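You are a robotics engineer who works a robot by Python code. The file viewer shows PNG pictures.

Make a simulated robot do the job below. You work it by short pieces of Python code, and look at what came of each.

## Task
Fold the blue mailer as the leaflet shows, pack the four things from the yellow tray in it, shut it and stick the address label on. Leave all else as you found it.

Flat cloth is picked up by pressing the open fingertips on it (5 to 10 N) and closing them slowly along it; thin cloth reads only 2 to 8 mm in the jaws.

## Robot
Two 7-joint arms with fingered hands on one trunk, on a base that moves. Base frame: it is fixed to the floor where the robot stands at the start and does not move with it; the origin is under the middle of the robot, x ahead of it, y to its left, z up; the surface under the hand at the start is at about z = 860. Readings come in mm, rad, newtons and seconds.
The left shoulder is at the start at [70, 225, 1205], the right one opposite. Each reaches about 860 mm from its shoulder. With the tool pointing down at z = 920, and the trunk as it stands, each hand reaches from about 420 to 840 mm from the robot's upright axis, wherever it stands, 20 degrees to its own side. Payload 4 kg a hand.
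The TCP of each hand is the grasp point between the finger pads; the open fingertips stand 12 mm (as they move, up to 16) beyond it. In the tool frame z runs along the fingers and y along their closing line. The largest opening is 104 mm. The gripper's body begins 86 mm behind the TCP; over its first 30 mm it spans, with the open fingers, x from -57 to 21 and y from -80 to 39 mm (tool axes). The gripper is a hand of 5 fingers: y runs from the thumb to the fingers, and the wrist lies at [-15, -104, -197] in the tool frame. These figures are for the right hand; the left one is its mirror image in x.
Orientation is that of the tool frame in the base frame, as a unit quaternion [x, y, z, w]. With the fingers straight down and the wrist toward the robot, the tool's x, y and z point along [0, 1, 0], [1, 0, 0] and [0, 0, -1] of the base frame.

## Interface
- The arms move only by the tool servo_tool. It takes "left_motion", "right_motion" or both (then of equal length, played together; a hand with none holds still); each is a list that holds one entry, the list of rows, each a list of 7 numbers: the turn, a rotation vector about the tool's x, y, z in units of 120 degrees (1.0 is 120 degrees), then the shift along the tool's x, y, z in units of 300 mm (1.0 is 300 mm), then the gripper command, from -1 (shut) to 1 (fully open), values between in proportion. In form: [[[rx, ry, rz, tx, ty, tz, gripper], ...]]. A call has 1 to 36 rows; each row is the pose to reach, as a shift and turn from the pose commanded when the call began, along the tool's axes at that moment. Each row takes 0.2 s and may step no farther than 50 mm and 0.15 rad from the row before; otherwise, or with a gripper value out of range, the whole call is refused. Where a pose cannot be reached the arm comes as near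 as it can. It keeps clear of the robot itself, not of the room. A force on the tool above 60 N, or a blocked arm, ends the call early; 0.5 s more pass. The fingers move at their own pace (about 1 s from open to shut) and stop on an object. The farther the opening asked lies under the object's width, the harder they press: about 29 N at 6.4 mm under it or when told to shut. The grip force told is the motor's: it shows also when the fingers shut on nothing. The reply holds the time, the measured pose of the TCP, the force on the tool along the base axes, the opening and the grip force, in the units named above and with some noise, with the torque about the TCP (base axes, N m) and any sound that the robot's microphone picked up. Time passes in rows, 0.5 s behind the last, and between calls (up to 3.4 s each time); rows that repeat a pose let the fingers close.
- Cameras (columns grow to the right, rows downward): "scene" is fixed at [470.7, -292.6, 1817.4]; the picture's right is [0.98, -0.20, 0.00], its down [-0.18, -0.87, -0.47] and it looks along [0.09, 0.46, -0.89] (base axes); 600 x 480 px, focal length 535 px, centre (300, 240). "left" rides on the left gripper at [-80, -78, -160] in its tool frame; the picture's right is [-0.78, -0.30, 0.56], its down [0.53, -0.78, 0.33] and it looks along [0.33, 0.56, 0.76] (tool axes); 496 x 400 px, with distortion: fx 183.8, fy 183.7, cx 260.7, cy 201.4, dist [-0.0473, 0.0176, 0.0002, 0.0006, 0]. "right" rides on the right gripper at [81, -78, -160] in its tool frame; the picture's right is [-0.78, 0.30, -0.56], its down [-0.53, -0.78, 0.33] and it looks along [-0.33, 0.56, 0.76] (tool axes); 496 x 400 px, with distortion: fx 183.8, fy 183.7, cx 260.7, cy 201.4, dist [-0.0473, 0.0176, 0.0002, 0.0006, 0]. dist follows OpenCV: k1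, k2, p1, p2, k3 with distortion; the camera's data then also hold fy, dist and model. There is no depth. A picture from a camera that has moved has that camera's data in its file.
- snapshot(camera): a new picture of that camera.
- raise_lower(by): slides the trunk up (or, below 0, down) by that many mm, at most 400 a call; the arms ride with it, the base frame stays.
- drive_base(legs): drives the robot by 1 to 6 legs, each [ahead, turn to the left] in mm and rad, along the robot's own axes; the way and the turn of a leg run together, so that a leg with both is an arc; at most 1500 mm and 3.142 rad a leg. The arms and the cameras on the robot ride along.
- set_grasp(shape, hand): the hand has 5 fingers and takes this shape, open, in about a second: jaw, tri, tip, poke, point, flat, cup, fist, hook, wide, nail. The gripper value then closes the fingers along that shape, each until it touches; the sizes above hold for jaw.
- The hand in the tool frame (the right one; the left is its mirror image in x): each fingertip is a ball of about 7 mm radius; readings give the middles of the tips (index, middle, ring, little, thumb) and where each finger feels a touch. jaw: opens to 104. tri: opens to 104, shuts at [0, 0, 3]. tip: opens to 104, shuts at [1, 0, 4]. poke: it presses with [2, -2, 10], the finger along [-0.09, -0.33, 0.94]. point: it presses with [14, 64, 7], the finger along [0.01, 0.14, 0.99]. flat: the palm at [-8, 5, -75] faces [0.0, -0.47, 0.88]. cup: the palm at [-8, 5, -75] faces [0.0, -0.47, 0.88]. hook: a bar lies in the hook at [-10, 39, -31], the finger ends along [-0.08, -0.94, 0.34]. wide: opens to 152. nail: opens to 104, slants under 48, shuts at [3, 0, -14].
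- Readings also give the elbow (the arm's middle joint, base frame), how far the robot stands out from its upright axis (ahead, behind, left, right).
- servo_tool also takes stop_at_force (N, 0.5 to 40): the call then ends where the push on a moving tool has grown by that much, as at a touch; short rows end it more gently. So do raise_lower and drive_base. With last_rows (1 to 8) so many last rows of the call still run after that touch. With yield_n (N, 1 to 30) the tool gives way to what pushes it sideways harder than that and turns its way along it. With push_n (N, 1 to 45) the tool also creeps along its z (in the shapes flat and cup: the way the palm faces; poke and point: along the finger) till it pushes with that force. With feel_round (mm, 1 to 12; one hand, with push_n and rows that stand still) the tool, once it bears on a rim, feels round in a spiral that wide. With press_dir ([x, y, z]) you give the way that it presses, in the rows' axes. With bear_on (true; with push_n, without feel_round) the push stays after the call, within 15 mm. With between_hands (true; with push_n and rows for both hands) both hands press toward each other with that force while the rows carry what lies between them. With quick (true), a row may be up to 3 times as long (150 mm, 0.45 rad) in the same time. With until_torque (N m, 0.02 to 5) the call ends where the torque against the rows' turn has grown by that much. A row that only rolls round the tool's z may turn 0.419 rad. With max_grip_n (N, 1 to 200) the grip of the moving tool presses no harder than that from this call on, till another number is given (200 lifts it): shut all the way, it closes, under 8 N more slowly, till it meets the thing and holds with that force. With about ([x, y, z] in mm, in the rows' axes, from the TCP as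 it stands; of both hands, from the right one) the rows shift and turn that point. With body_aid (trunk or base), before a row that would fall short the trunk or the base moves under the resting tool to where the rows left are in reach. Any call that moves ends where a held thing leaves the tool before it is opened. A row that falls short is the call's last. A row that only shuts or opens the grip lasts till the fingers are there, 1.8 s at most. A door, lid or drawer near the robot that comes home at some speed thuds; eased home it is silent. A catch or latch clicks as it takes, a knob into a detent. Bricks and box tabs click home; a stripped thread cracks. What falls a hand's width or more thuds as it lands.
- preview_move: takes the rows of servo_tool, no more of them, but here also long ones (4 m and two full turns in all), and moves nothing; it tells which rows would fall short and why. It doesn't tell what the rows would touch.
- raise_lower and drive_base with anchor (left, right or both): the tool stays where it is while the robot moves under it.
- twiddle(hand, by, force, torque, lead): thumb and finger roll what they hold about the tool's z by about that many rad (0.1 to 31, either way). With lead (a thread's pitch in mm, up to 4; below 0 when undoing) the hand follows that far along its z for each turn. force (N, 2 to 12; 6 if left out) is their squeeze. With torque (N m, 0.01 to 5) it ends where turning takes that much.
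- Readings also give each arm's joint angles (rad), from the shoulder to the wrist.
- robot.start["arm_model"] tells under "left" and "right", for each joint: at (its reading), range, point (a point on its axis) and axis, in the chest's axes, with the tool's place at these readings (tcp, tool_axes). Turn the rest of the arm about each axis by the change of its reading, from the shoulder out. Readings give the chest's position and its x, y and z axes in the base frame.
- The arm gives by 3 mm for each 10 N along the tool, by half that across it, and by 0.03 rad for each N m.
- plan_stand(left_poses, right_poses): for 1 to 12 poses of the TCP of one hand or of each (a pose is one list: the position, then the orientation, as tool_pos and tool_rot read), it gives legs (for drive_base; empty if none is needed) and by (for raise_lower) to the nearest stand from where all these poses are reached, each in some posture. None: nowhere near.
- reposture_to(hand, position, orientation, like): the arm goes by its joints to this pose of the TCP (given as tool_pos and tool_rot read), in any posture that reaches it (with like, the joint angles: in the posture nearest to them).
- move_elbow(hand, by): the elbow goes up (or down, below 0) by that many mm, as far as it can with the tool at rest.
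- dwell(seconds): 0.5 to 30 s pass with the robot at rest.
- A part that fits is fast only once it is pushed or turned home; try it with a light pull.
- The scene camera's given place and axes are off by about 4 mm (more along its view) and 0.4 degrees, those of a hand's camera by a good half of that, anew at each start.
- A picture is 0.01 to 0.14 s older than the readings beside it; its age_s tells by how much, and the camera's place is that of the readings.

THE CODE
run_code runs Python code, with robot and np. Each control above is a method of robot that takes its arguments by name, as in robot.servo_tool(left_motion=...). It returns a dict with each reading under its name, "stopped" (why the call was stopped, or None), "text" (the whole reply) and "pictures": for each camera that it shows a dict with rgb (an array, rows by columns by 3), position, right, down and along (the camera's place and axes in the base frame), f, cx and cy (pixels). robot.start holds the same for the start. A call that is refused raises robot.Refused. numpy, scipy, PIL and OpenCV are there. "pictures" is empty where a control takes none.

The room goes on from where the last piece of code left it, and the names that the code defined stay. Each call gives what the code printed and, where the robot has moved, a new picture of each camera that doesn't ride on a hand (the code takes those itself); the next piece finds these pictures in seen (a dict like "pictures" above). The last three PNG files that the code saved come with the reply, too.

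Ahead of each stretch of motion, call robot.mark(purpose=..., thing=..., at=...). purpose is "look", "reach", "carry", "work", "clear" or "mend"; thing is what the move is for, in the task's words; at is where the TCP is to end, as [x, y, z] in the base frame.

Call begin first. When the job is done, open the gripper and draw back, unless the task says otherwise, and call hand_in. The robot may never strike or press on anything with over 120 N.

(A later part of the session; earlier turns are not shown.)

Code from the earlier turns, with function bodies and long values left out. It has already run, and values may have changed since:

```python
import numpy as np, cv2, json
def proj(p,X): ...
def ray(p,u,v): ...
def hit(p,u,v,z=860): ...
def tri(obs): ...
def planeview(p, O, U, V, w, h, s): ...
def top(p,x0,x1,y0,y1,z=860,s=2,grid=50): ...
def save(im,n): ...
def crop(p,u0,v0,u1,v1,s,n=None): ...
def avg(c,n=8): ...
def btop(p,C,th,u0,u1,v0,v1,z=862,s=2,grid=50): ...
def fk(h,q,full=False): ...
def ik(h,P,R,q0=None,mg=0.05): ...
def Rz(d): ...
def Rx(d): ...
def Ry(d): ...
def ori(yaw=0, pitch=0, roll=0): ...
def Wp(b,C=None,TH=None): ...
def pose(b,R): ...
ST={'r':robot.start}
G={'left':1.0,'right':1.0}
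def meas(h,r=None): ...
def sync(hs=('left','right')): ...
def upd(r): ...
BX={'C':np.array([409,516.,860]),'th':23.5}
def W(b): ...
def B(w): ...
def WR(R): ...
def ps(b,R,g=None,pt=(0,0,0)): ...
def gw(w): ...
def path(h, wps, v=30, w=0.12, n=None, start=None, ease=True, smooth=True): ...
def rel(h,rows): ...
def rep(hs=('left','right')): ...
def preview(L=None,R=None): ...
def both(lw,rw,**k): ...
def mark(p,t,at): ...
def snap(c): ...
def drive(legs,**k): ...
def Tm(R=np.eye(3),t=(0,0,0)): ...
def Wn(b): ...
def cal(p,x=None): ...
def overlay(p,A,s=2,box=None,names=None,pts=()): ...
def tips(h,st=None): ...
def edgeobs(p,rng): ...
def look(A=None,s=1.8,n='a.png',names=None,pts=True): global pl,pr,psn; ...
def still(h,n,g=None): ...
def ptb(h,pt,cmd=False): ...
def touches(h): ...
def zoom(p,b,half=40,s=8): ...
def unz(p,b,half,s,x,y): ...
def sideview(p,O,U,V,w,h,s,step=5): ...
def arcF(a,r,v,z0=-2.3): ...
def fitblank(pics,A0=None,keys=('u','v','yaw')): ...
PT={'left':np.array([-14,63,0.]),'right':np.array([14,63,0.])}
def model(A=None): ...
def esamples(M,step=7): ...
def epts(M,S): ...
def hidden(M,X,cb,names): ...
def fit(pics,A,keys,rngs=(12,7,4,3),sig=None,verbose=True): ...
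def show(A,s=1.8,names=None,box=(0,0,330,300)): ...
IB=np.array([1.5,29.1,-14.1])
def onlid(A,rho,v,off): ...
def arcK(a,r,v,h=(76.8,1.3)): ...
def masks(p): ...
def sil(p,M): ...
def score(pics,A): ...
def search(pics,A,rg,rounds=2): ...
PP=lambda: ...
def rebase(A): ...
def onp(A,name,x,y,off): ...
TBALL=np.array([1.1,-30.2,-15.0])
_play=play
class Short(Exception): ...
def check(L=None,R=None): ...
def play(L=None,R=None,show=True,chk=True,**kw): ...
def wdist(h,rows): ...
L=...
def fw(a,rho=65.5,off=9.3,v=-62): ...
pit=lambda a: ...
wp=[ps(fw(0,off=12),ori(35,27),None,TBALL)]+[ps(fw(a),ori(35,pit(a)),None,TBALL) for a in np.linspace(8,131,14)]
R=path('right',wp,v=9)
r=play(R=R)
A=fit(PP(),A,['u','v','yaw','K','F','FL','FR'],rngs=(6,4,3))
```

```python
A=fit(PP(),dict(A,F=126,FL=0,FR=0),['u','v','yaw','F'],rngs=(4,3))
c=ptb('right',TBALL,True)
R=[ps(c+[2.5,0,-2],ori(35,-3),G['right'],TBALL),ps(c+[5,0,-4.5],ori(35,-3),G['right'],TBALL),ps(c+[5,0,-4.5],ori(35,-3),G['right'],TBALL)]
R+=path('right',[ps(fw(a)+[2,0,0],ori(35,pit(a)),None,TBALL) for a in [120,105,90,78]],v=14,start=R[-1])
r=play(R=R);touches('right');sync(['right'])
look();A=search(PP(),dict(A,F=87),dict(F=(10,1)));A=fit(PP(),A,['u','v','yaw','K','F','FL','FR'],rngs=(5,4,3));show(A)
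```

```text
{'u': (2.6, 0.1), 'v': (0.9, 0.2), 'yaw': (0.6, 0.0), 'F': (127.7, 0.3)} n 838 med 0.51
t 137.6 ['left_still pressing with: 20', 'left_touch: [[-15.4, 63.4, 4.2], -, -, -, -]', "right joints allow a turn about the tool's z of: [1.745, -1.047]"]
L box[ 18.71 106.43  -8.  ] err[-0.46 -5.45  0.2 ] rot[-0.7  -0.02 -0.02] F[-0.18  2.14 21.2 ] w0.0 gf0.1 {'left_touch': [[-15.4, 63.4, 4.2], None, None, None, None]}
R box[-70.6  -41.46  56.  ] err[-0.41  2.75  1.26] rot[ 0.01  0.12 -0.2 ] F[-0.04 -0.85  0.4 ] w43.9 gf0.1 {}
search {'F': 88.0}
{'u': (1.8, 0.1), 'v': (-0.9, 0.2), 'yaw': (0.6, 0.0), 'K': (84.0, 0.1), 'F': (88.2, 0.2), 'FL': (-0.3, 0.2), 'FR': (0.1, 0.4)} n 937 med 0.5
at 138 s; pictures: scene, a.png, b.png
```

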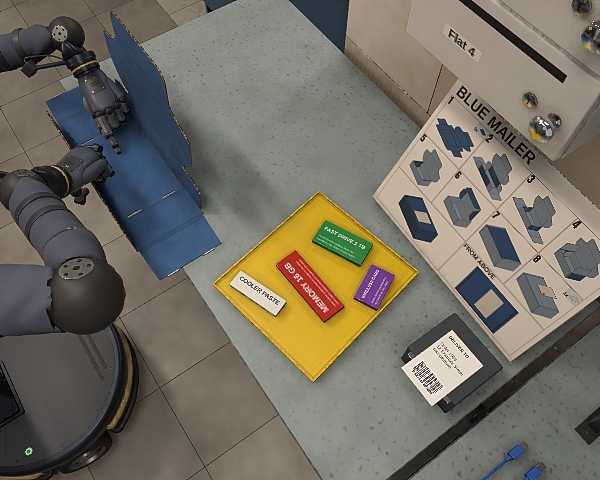

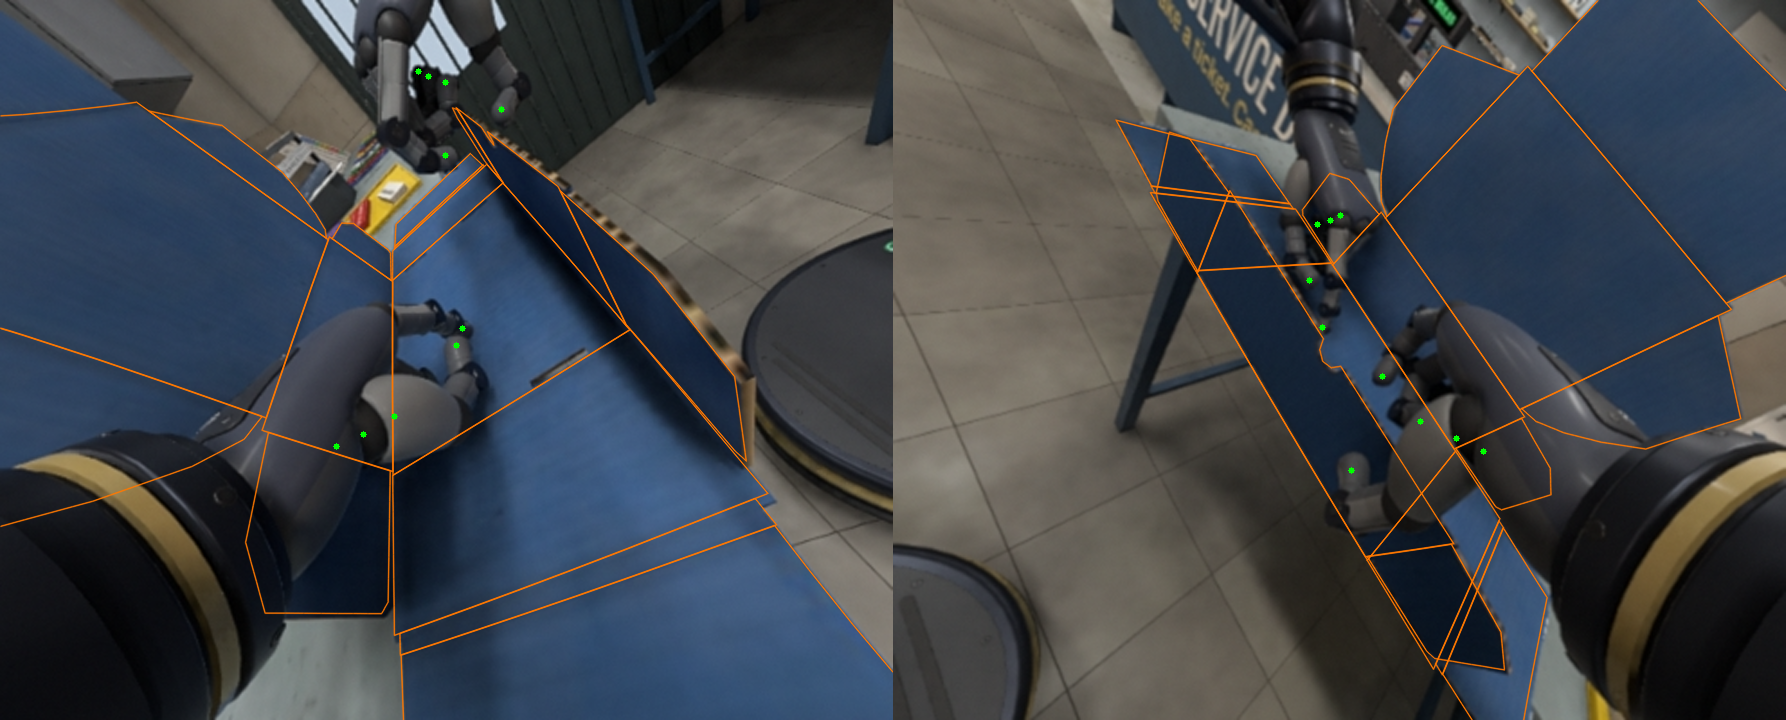

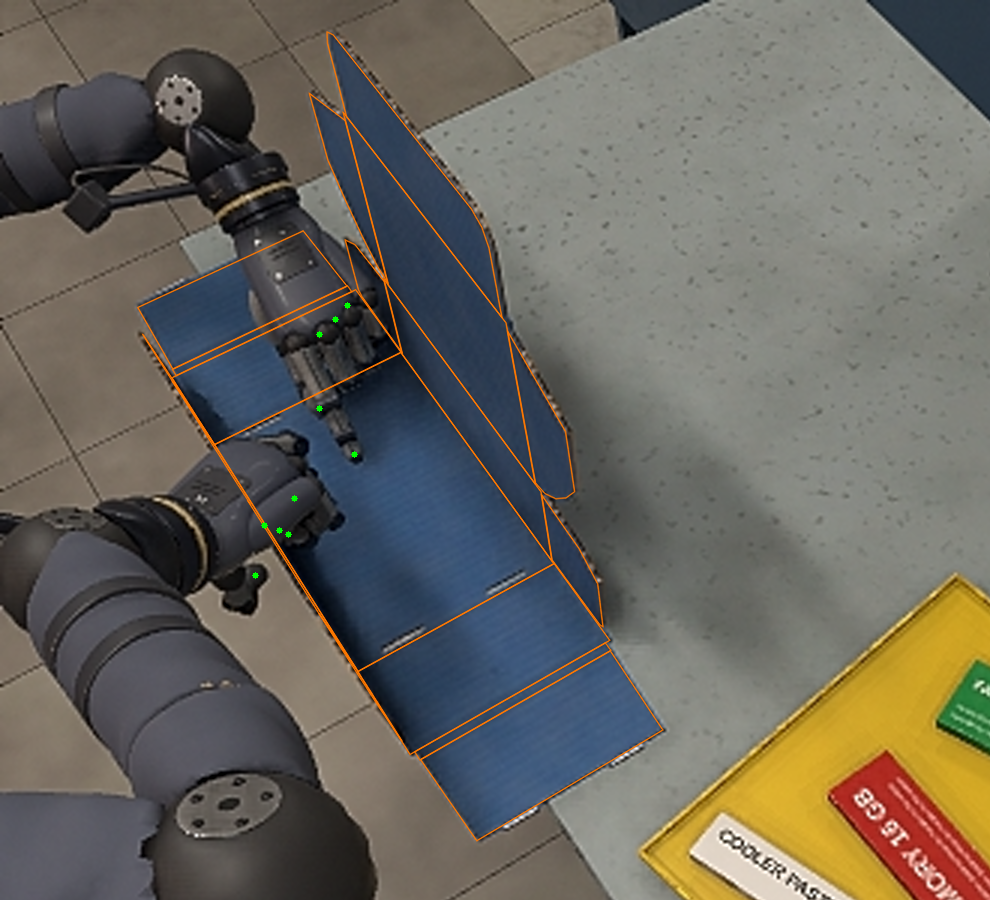

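```python
A=rebase(A);A.update(FL=0,FR=0,lid=1)
SPH={'point':dict(tip=(14,63,-1,7),dip=(14,61,-19,7.5),pip=(13,55,-44,8.5),i2=(11,42,-63,9),mcp=(10,27,-82,12),tt=(18,31,-27,8),tip2=(20,8,-23,9),tm=(15,-22,-48,15),tb=(8,-38,-90,18),
 mk=(-9,29,-33,8),md=(-9,3,-31,7.5),rk=(-27,26,-38,8),lk=(-46,20,-45,8),lm=(-46,22,-80,11),mm=(-18,27,-82,12),pl=(-40,-20,-105,18),pa=(-15,-15,-120,30),w1=(-15,-65,-160,40),w2=(-15,-104,-197,50),cam=(84,-84,-170,24),cb=(40,-100,-190,14))}
def sph(h,shape,P,R):
    d=SPH[shape];X=np.array(list(d.values()),float);sg=[-1,1,1] if h=='left' else [1,1,1]
    return list(d),B((X[:,:3]*sg)@R.T+P),X[:,3]
def clear(h,shape,seq,skip=(),lim=4,table=True):
    worst={}
    for j,((P,R,g),AA) in enumerate(seq):
        nm,X,rad=sph(h,shape,P,R)
        for k,(T,Pp) in model(AA).items():
            Ti=np.linalg.inv(T);x=X@Ti[:3,:3].T+Ti[:3,3];poly=(Pp@Ti[:3,:3].T+Ti[:3,3])[:,:2].astype(np.float32)
            for i in range(len(nm)):
                if (nm[i],k) in skip: continue
                e=max(0,-cv2.pointPolygonTest(poly,(float(x[i,0]),float(x[i,1])),True));d=np.hypot(e,x[i,2])-rad[i]-1.25
                if d<lim and d<worst.get((nm[i],k),(99,))[0]: worst[(nm[i],k)]=(round(float(d),1),j)
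        if table:
            for i in range(len(nm)):
                d=X[i,2]-rad[i] if X[i,0]>AA['pv'] else np.hypot(AA['pv']-X[i,0],max(X[i,2],0))-rad[i]
                if d<lim and d<worst.get((nm[i],'table'),(99,))[0]: worst[(nm[i],'table')]=(round(float(d),1),j)
    print('clear',h,worst)
def earseq(A,name,amax,s=56,hgt=26,off=8.5):
    h='right' if name[1]=='R' else 'left';sg=1 if h=='right' else -1;out=[]
    xs={'FL':-1,'FR':1,'KL':1,'KR':-1}[name]
    for a,of in [(0,24),(0,12)]+[(a,off) for a in np.linspace(10,amax,12)]:
        AA={**A,name:a};p=onp(AA,name,xs*hgt,s,of);p[2]=hgt+2
        if name[0]=='K': yaw=np.interp(a,[0,30,90,135],[88,85,60,48]);pit=np.interp(a,[0,90,135],[14,10,3])
        else: yaw=np.interp(a,[0,135],[58,66]);pit=3
        out.append((ps(p,ori(sg*yaw,pit),1.0,PT[h]),AA))
    return out
sK=earseq(A,'KR',134);sF=earseq({**A,'KR':88},'FR',134)
print([B(x[0][0]+x[0][1]@PT['right']).round() for x in sK[::3]],[B(x[0][0]+x[0][1]@PT['right']).round() for x in sF[::3]])
clear('right','point',sK);clear('right','point',sF)
print(wdist('right',[x[0] for x in sK]),wdist('right',[x[0] for x in sF]))
mark('reach','blue mailer: right back ear',W([105,-173,28]))
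c=ptb('right',TBALL,True)
R=path('right',[ps(c+[-3,-5,35],ori(38,8),None,TBALL),ps([-70,-270,110],ori(70,10),None,TBALL)],v=30)
r=play(R=R)
r=upd(robot.set_grasp(shape='point',hand='right'));G['right']=1.0;sync(['right']);print(r['right_fingertips'])
```

```text
[array([ 103., -172.,   28.]), array([  67., -172.,   28.]), array([  39., -156.,   28.]), array([  24., -126.,   28.]), array([ 28., -93.,  28.])] [array([-102., -173.,   28.]), array([ -65., -172.,   28.]), array([ -37., -156.,   28.]), array([ -22., -126.,   28.]), array([-26., -93.,  28.])]
clear right {('tip', 'KR'): (0.1, 13), ('dip', 'KR'): (-1.4, 2), ('pip', 'KR'): (2.8, 2)}
clear right {('tip', 'FR'): (0.2, 2), ('dip', 'FR'): (1.1, 2)}
[606. 595. 579. 564. 546. 519. 494. 469. 446. 426. 414. 405. 400. 399.] [314. 324. 338. 349. 359. 369. 377. 383. 388. 391. 392. 392. 390. 386.]
t 140.3 ['left_still pressing with: 20', 'left_touch: [[-15.1, 63.0, 4.4], -, -, -, -]', "right joints allow a turn about the tool's z of: [0.349, -2.793]"]
L box[ 17.5  106.92  -7.7 ] err[-0.95 -5.69  0.5 ] rot[-0.7  -0.02 -0.02] F[ 1.31  1.5  20.6 ] w0.0 gf0.1 {'left_touch': [[-15.1, 63.0, 4.4], None, None, None, None]}
R box[ -59.62 -241.42  100.6 ] err[-1.72 -1.44  0.13] rot[ 0.13  0.05 -0.06] F[ 0.1  -0.26  0.4 ] w43.9 gf0.1 {}
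[[13.7, 66.6, -2.2], [-10.2, -7.5, -56.0], [-25.2, -10.4, -58.3], [-38.0, -10.7, -62.6], [19.4, 33.0, -27.1]]
at 142 s; pictures: scene
```

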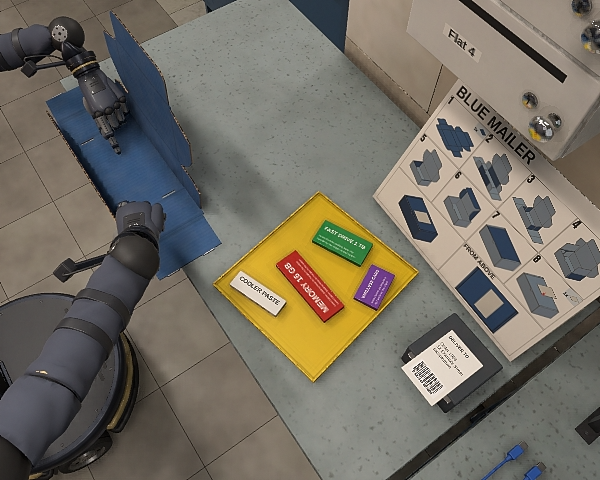

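```python
PR=PT['right'];PL=PT['left']
R=path('right',[ps([60,-225,60],ori(85,14),1.0,PR),ps([104,-205,32],ori(88,14),1.0,PR),sK[0][0]],v=30)
r=play(R=R,show=False)
mark('work','blue mailer: right back ear',sK[-1][0][0])
R=path('right',[x[0] for x in sK[1:]],v=11)
r=play(R=R+[R[-1]]);touches('right')
look();A1=search(PP(),dict(A,KR=130),dict(KR=(12,2)));A1=fit(PP(),A1,['u','v','yaw','K','KR'],rngs=(4,3));show(A1)
```

```text
t 149.4 ['left_still pressing with: 20', 'left_touch: [[-15.4, 62.3, 3.9], -, -, -, -]', 'right_touch: [[10.5, 69.4, 4.5], -, -, -, -]', "right joints allow a turn about the tool's z of: [2.618, 0.0]"]
L box[ 17.67 107.07  -7.7 ] err[-0.78 -5.55  0.5 ] rot[-0.45 -0.06 -0.25] F[ 0.31 -0.03 19.3 ] w0.1 gf0.1 {'left_touch': [[-15.4, 62.3, 3.9], None, None, None, None]}
R box[   3.97 -138.33   24.6 ] err[1.81 1.65 0.07] rot[-0.35 -0.14  0.07] F[-1.41 -1.24 -0.4 ] w0.0 gf0.2 {'right_touch': [[10.5, 69.4, 4.5], None, None, None, None]}
 touch right 0 [10.5, 69.4, 4.5] [ 42.51 -79.49  24.32]
search {'KR': 141.0}
{'u': (-0.1, 0.1), 'v': (-0.8, 0.2), 'yaw': (0.1, 0.0), 'K': (82.6, 0.1), 'KR': (138.1, 0.5)} n 939 med 0.47
at 149 s; pictures: scene, a.png, b.png
```

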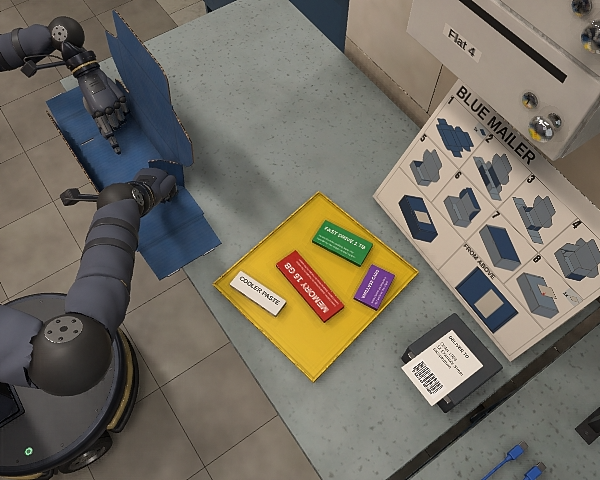

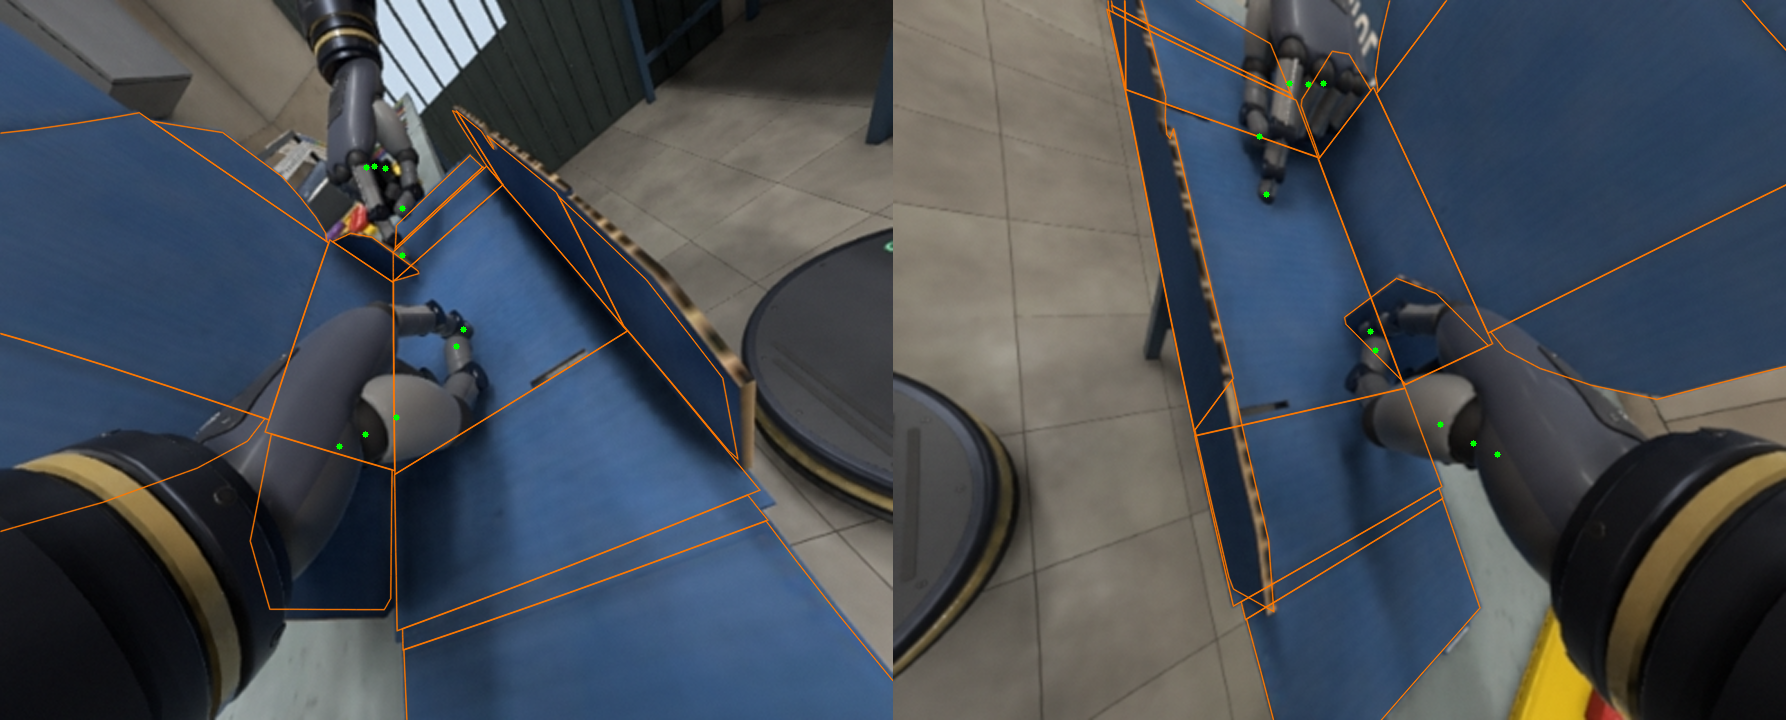

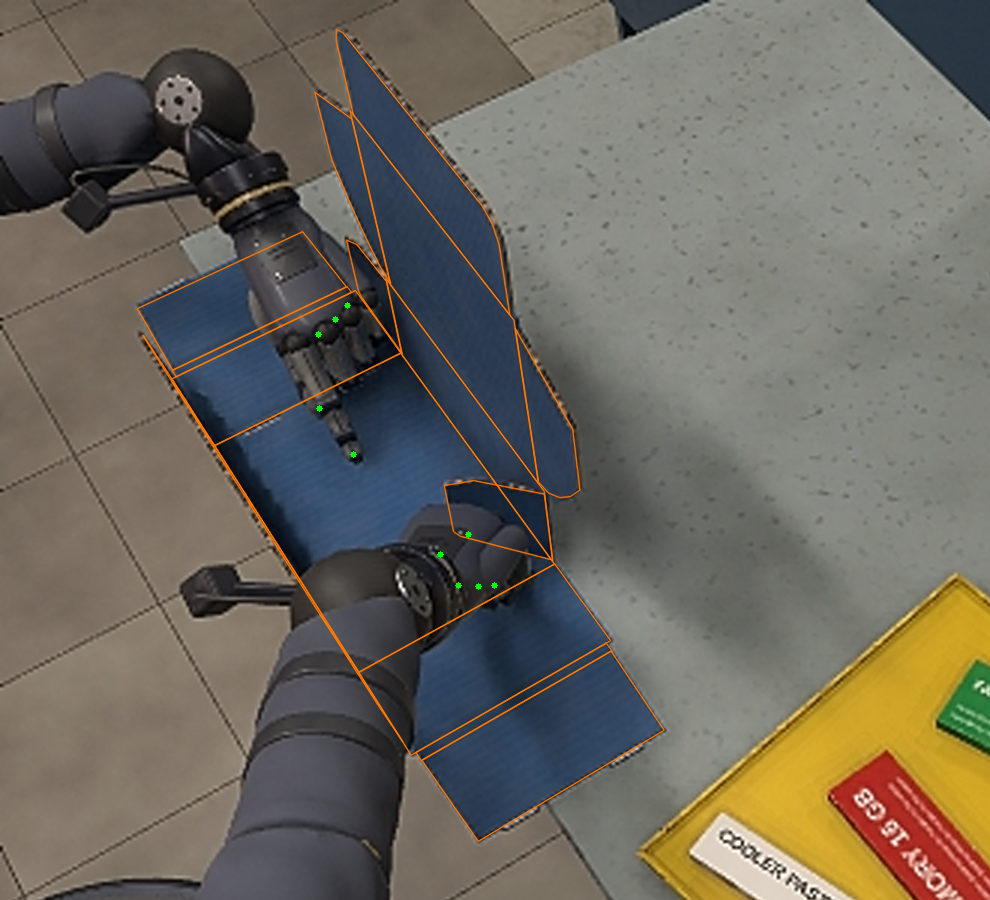

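```python
sync(['right'])
mark('reach','blue mailer: right front ear',W([-102,-173,28]))
R=path('right',[ps([20,-125,28],ori(55,3),1.0,PR),ps([-20,-205,28],ori(60,3),1.0,PR),ps([-85,-212,28],ori(58,3),1.0,PR),ps([-103,-200,28],ori(58,3),1.0,PR),sF[0][0]],v=28)
r=play(R=R)
look();A=search(PP(),dict(A,KR=92),dict(KR=(14,2)));A=fit(PP(),A,['u','v','yaw','K','KR','F'],rngs=(5,4,3));show(A)
```

```text
t 152.4 ['left_still pressing with: 20', 'left_touch: [[-15.5, 62.8, 3.7], -, -, -, -]', "right joints allow a turn about the tool's z of: [0.0, 0.0]"]
L box[ 17.8  107.12  -7.8 ] err[-0.65 -5.5   0.4 ] rot[-0.45 -0.06 -0.25] F[ 1.2  1.  20.4] w0.1 gf0.0 {'left_touch': [[-15.5, 62.8, 3.7], None, None, None, None]}
R box[-122.22 -234.15   25.1 ] err[ 0.84 -0.88  0.4 ] rot[0.04 0.33 0.  ] F[-0.55 -0.52  0.  ] w95.8 gf0.1 {}
search {'KR': 99.0}
{'u': (-0.3, 0.1), 'v': (-0.1, 0.2), 'yaw': (0.2, 0.0), 'K': (81.6, 0.1), 'KR': (93.4, 0.7), 'F': (87.8, 0.1)} n 1049 med 0.46
at 152 s; pictures: scene, a.png, b.png
```

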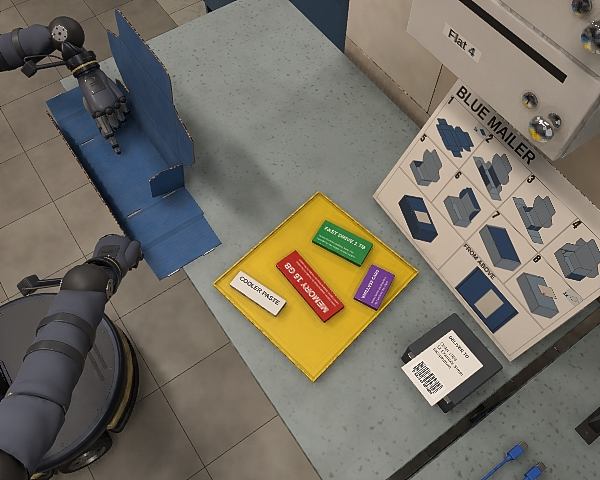

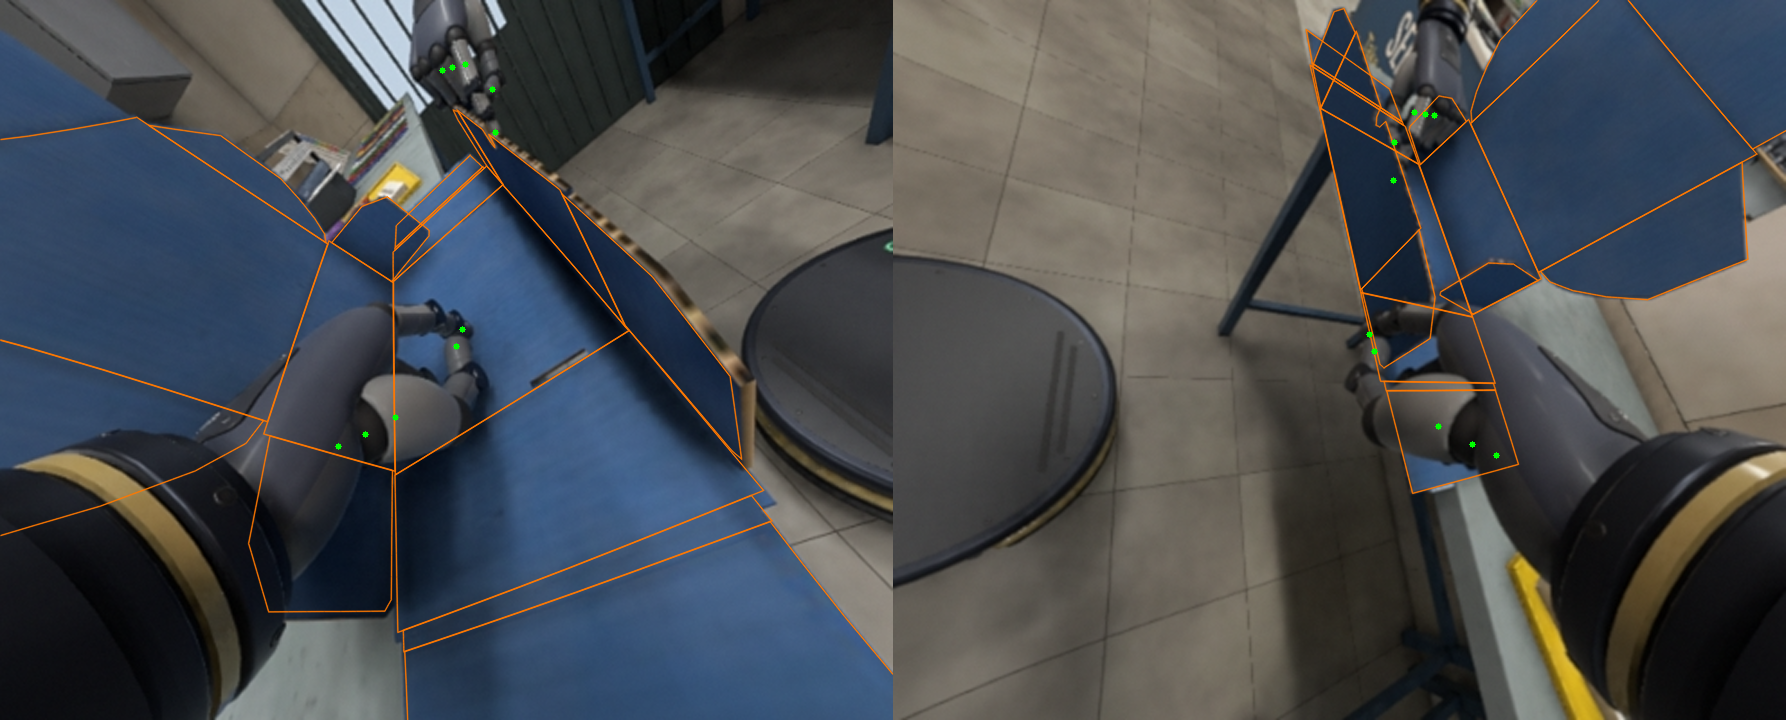

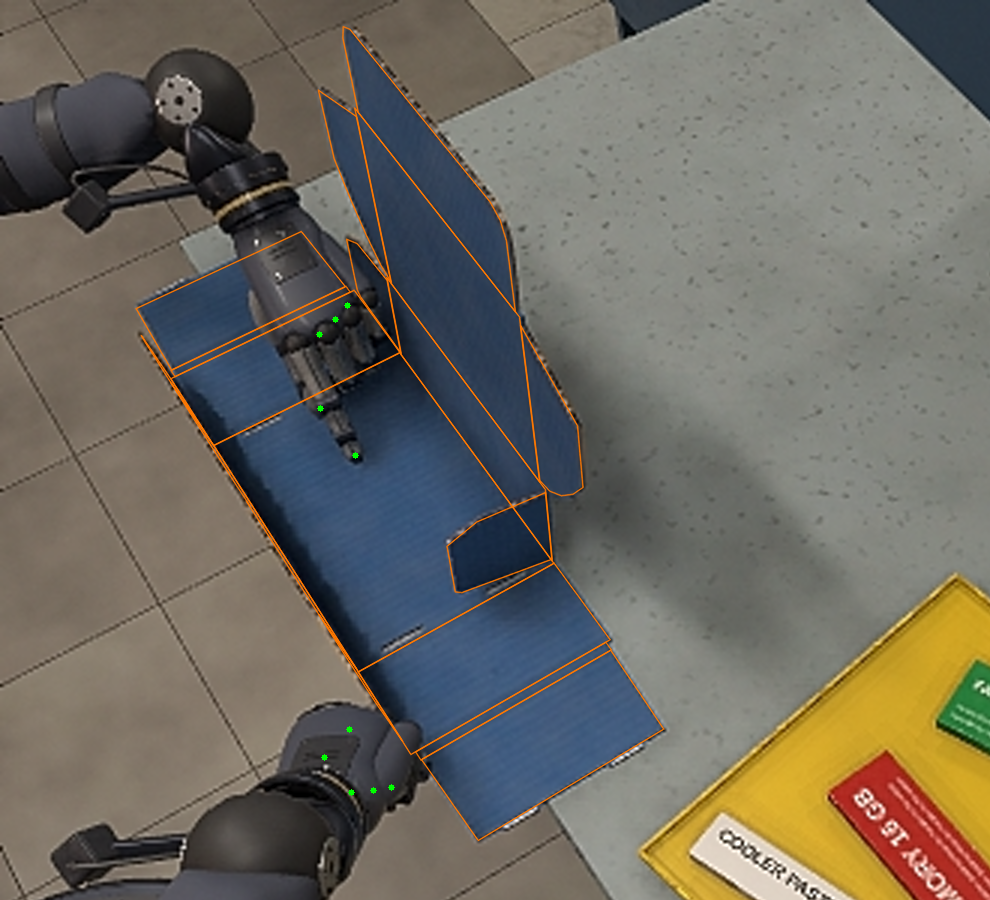

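```python
A=rebase(A)
sF=earseq(A,'FR',128)
mark('work','blue mailer: right front ear',sF[-1][0][0])
R=path('right',[x[0] for x in sF[1:]],v=11)
r=play(R=R+[R[-1]]);touches('right')
look();A1=fit(PP(),dict(A,FR=131),['u','v','yaw','F','FR'],rngs=(7,4,3))
mark('clear','blue mailer: right front ear',W([-10,-160,100]))
sync(['right'])
R=path('right',[ps([-18,-125,30],ori(66,3),1.0,PR),ps([-12,-150,50],ori(72,3),1.0,PR),ps([-5,-150,95],ori(80,0),1.0,PR)],v=25)
r=play(R=R)
look();A=search(PP(),dict(A,FR=89),dict(FR=(14,2)));A=fit(PP(),A,['u','v','yaw','K','KR','F','FR'],rngs=(5,4,3));show(A)
```

```text
t 156.1 ['left_still pressing with: 20', 'left_touch: [[-14.1, 62.1, 4.2], -, -, -, -]', 'right_touch: [[19.4, 70.0, 5.3], -, -, -, -]', "right joints allow a turn about the tool's z of: [0.0, 0.0]"]
L box[ 18.3  106.92  -7.8 ] err[-0.97 -5.69  0.4 ] rot[-0.59  0.01 -0.13] F[-0.59  1.13 20.1 ] w0.1 gf0.1 {'left_touch': [[-14.1, 62.1, 4.2], None, None, None, None]}
R box[ -40.68 -153.26   25.  ] err[ 1.07 -1.46  0.3 ] rot[-0.09  0.13  0.25] F[-0.43 -1.23 -0.6 ] w0.1 gf0.1 {'right_touch': [[19.4, 70.0, 5.3], None, None, None, None]}
 touch right 0 [19.4, 70.0, 5.3] [-29.02 -81.38  23.53]
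{'u': (0.2, 0.1), 'v': (-0.6, 0.2), 'yaw': (0.1, 0.0), 'F': (87.0, 0.1), 'FR': (127.7, 0.5)} n 934 med 0.49
t 158.1 ['left_still pressing with: 20', 'left_touch: [[-15.3, 63.1, 4.2], -, -, -, -]', "right joints allow a turn about the tool's z of: [3.316, -2.443]"]
L box[ 18.49 106.84  -7.9 ] err[-0.79 -5.77  0.3 ] rot[-0.46 -0.08 -0.14] F[ 0.66  0.26 20.8 ] w95.8 gf0.0 {'left_touch': [[-15.3, 63.1, 4.2], None, None, None, None]}
R box[  -1.93 -213.68   97.4 ] err[0.22 0.79 2.4 ] rot[ 0.11  0.01 -0.5 ] F[0.44 0.25 0.4 ] w95.8 gf0.0 {}
search {'FR': 70.0}
{'u': (-0.2, 0.1), 'v': (-0.4, 0.3), 'yaw': (0.0, 0.0), 'K': (81.6, 0.1), 'KR': (94.6, 0.9), 'F': (85.5, 0.2), 'FR': (83.8, 0.8)} n 913 med 0.54
at 158 s; pictures: scene, a.png, b.png
```

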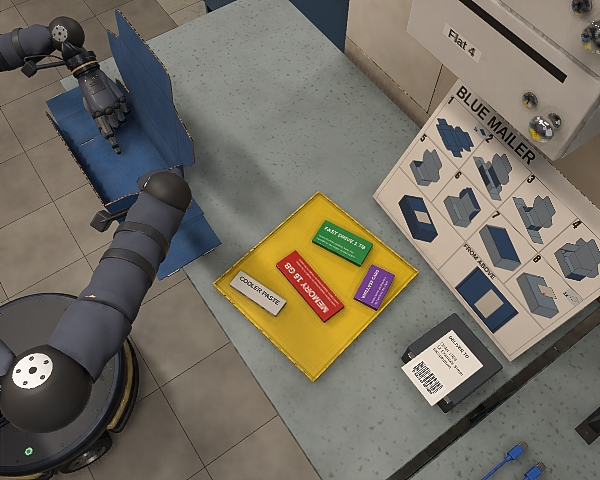

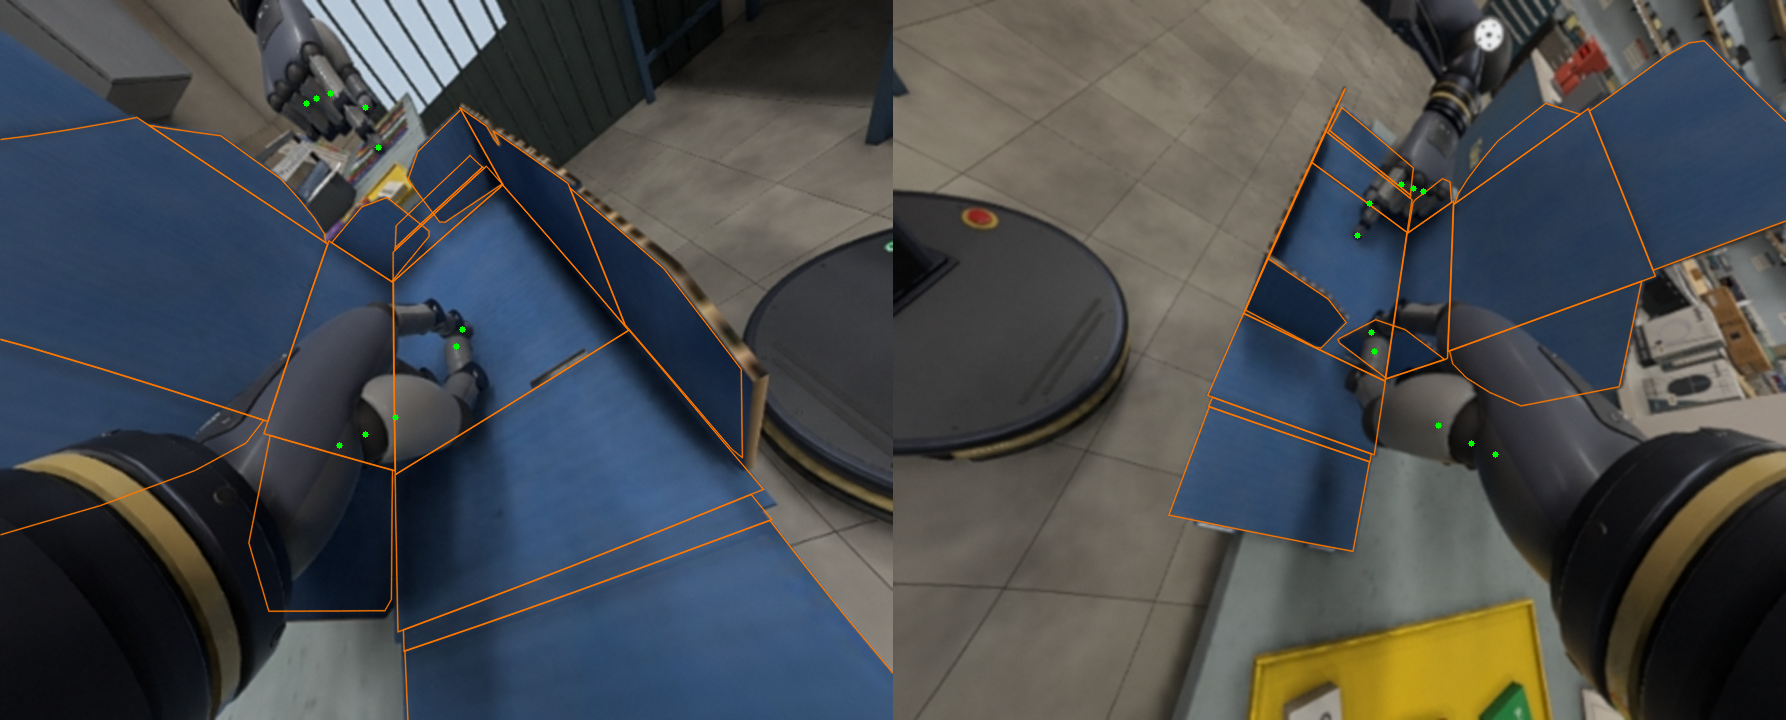

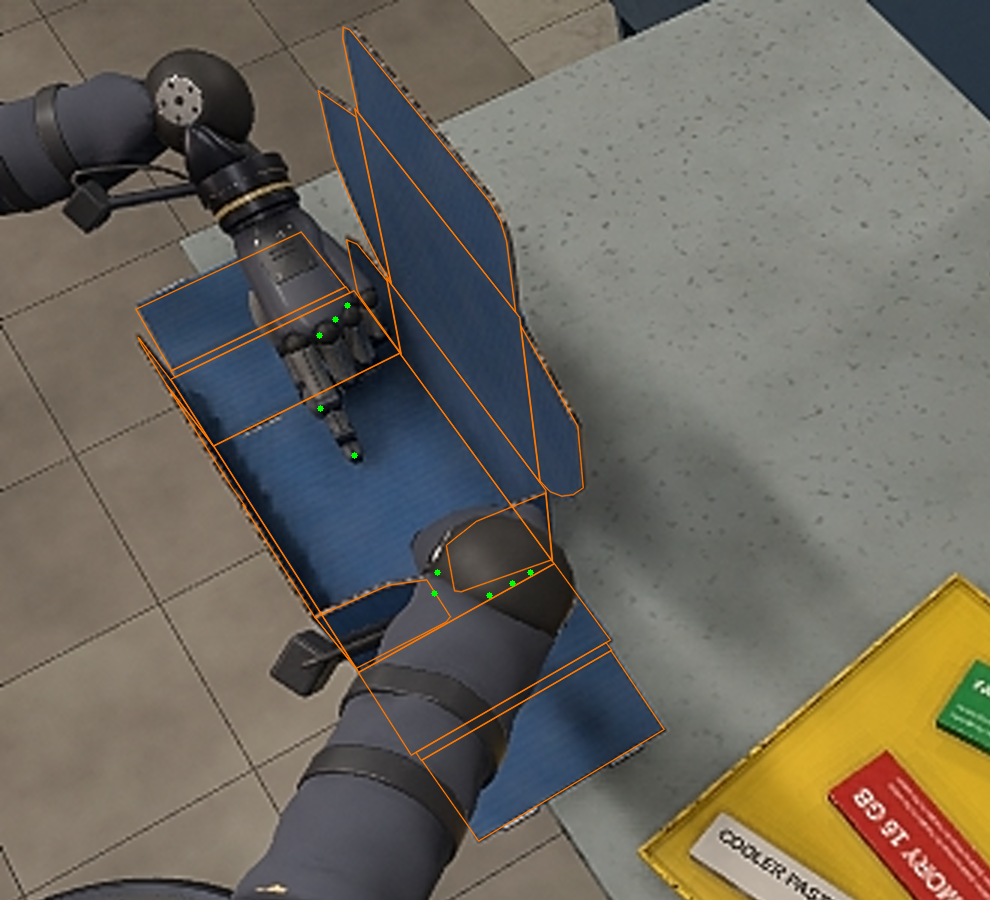

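```python
A=rebase(A);A.update(F=85,FR=85);sync()
sK=earseq(A,'KL',130);sF=earseq({**A,'KL':89},'FL',131)
clear('left','point',sK);clear('left','point',sF)
mark('reach','blue mailer: left back ear',sK[0][0][0])
c=ptb('left',PL,True)
L,R=both([ps(c+[0,10,22],ori(-90,10),1.0,PL),ps([10,205,40],ori(-88,12),1.0,PL),ps([70,225,35],ori(-88,14),1.0,PL),ps([106,205,30],ori(-88,14),1.0,PL),sK[0][0]],
         [ps([0,-90,105],ori(80,0),1.0,PR),ps([6,5,75],ori(80,0),1.0,PR),ps([8,15,35],ori(80,4),1.0,PR),ps([8,15,10],ori(80,4),1.0,PR)],v=28)
clear('left','point',[(x,A) for x in L]);clear('right','point',[(x,A) for x in R])
r=play(L,R,show=False)
r=play(R=still('right',6),push_n=15,bear_on=True);touches('right')
look();A=fit(PP(),A,['u','v','yaw','K','KR','F','FR'],rngs=(5,4,3));show(A)
```

```text
clear left {('tip', 'KL'): (-0.2, 13), ('dip', 'KL'): (-2.2, 2), ('pip', 'KL'): (1.8, 2)}
clear left {('tip', 'FL'): (0.1, 2), ('dip', 'FL'): (0.0, 2), ('pip', 'FL'): (3.6, 2)}
clear left {}
clear right {('tip', 'base'): (1.5, 12), ('tip', 'table'): (4.0, 12)}
t 163.3 ['left_mean force: [-0.02, 0.12, -0.02]', 'right_mean force: [1.62, -3.37, 9.6]', 'right_still pressing with: 15', 'right_touch: [[16.9, 67.3, 4.2], -, -, -, -]', "right joints allow a turn about the tool's z of: [0.175, -2.443]"]
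L box[114.26 234.     8.  ] err[-1.96 -0.08 -4.76] rot[2.64 0.21 0.15] F[-0.47 -1.32 -0.4 ] w95.8 gf0.1 {}
R box[ 11.15 -46.     0.5 ] err[0. 0. 0.] rot[0. 0. 0.] F[-0.87 -5.19 14.3 ] w95.8 gf0.0 {'right_touch': [[16.9, 67.3, 4.2], None, None, None, None]}
 touch right 0 [16.9, 67.3, 4.2] [ 6.75 23.34  3.02]
{'u': (-1.9, 0.2), 'v': (13.9, 0.2), 'yaw': (-0.5, 0.1), 'K': (80.5, 0.1), 'KR': (83.0, 0.3), 'F': (88.0, 0.2), 'FR': (86.3, 0.3)} n 907 med 0.66
at 163 s; pictures: scene, a.png, b.png
```

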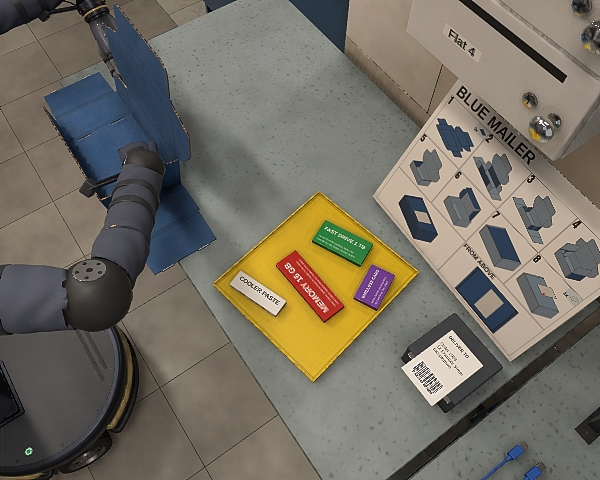

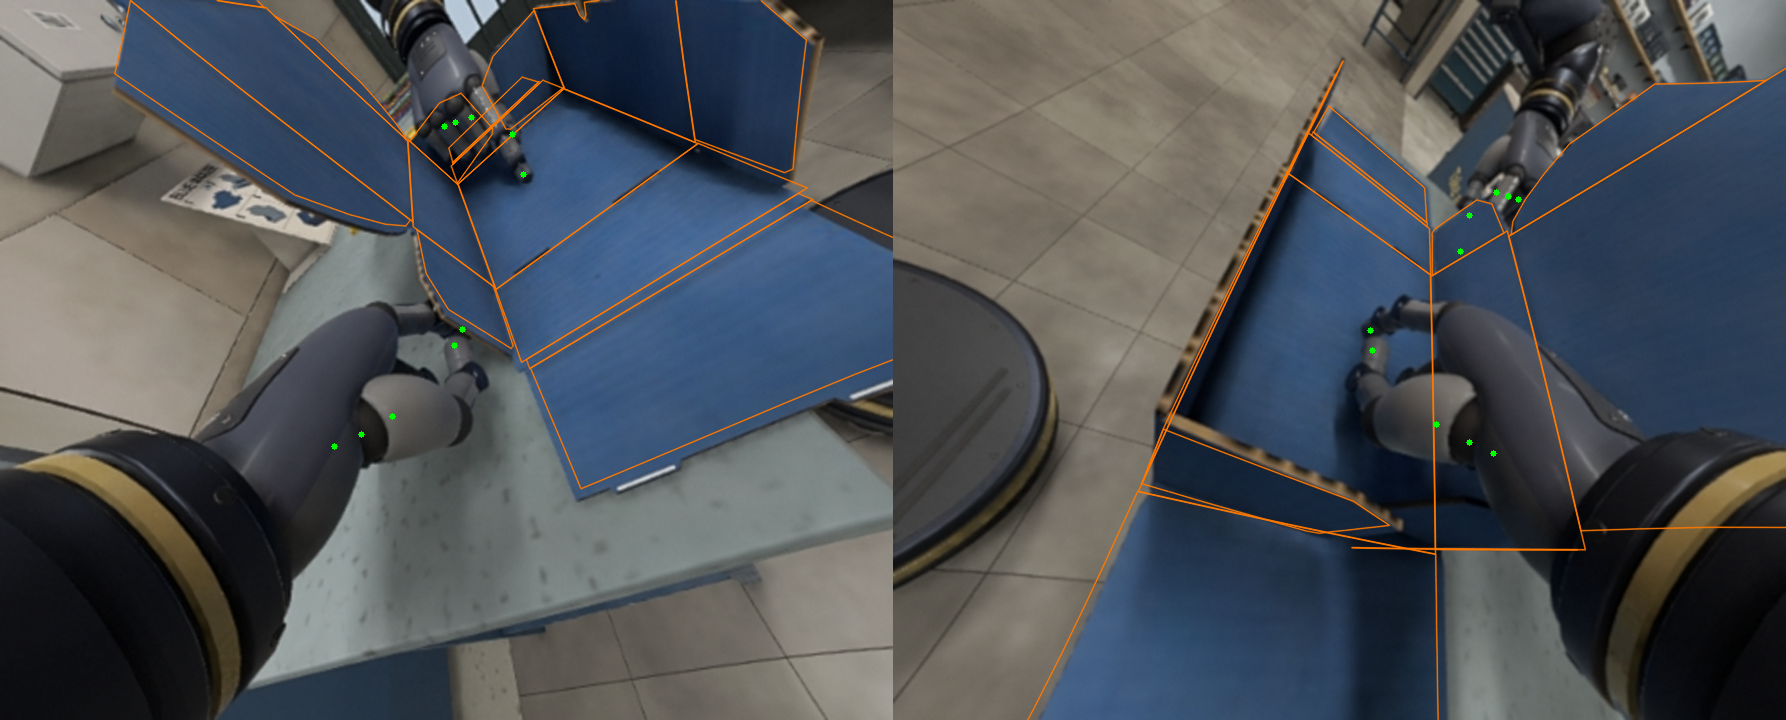

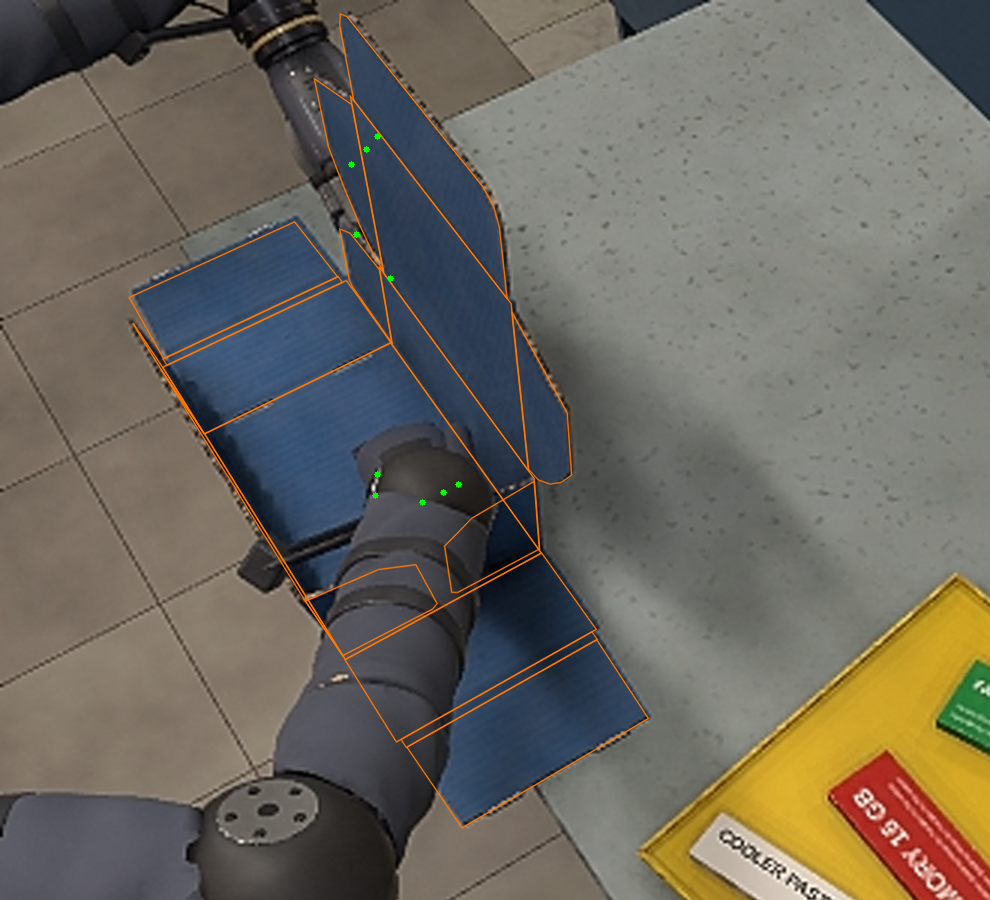

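```python
sync(['left'])
A=fit(PP(),dict(A,KR=93,F=86,K=81.5),['u','v','yaw','K','F','FR'],rngs=(9,6,4,3));show(A);print(ptb('left',PL))
```

```text
{'u': (-1.5, 0.2), 'v': (14.8, 0.2), 'yaw': (-0.6, 0.1), 'K': (80.6, 0.1), 'F': (87.8, 0.2), 'FR': (85.0, 0.4)} n 943 med 0.7
[102.27 171.81  20.35]
at 163 s; pictures: a.png, b.png
```

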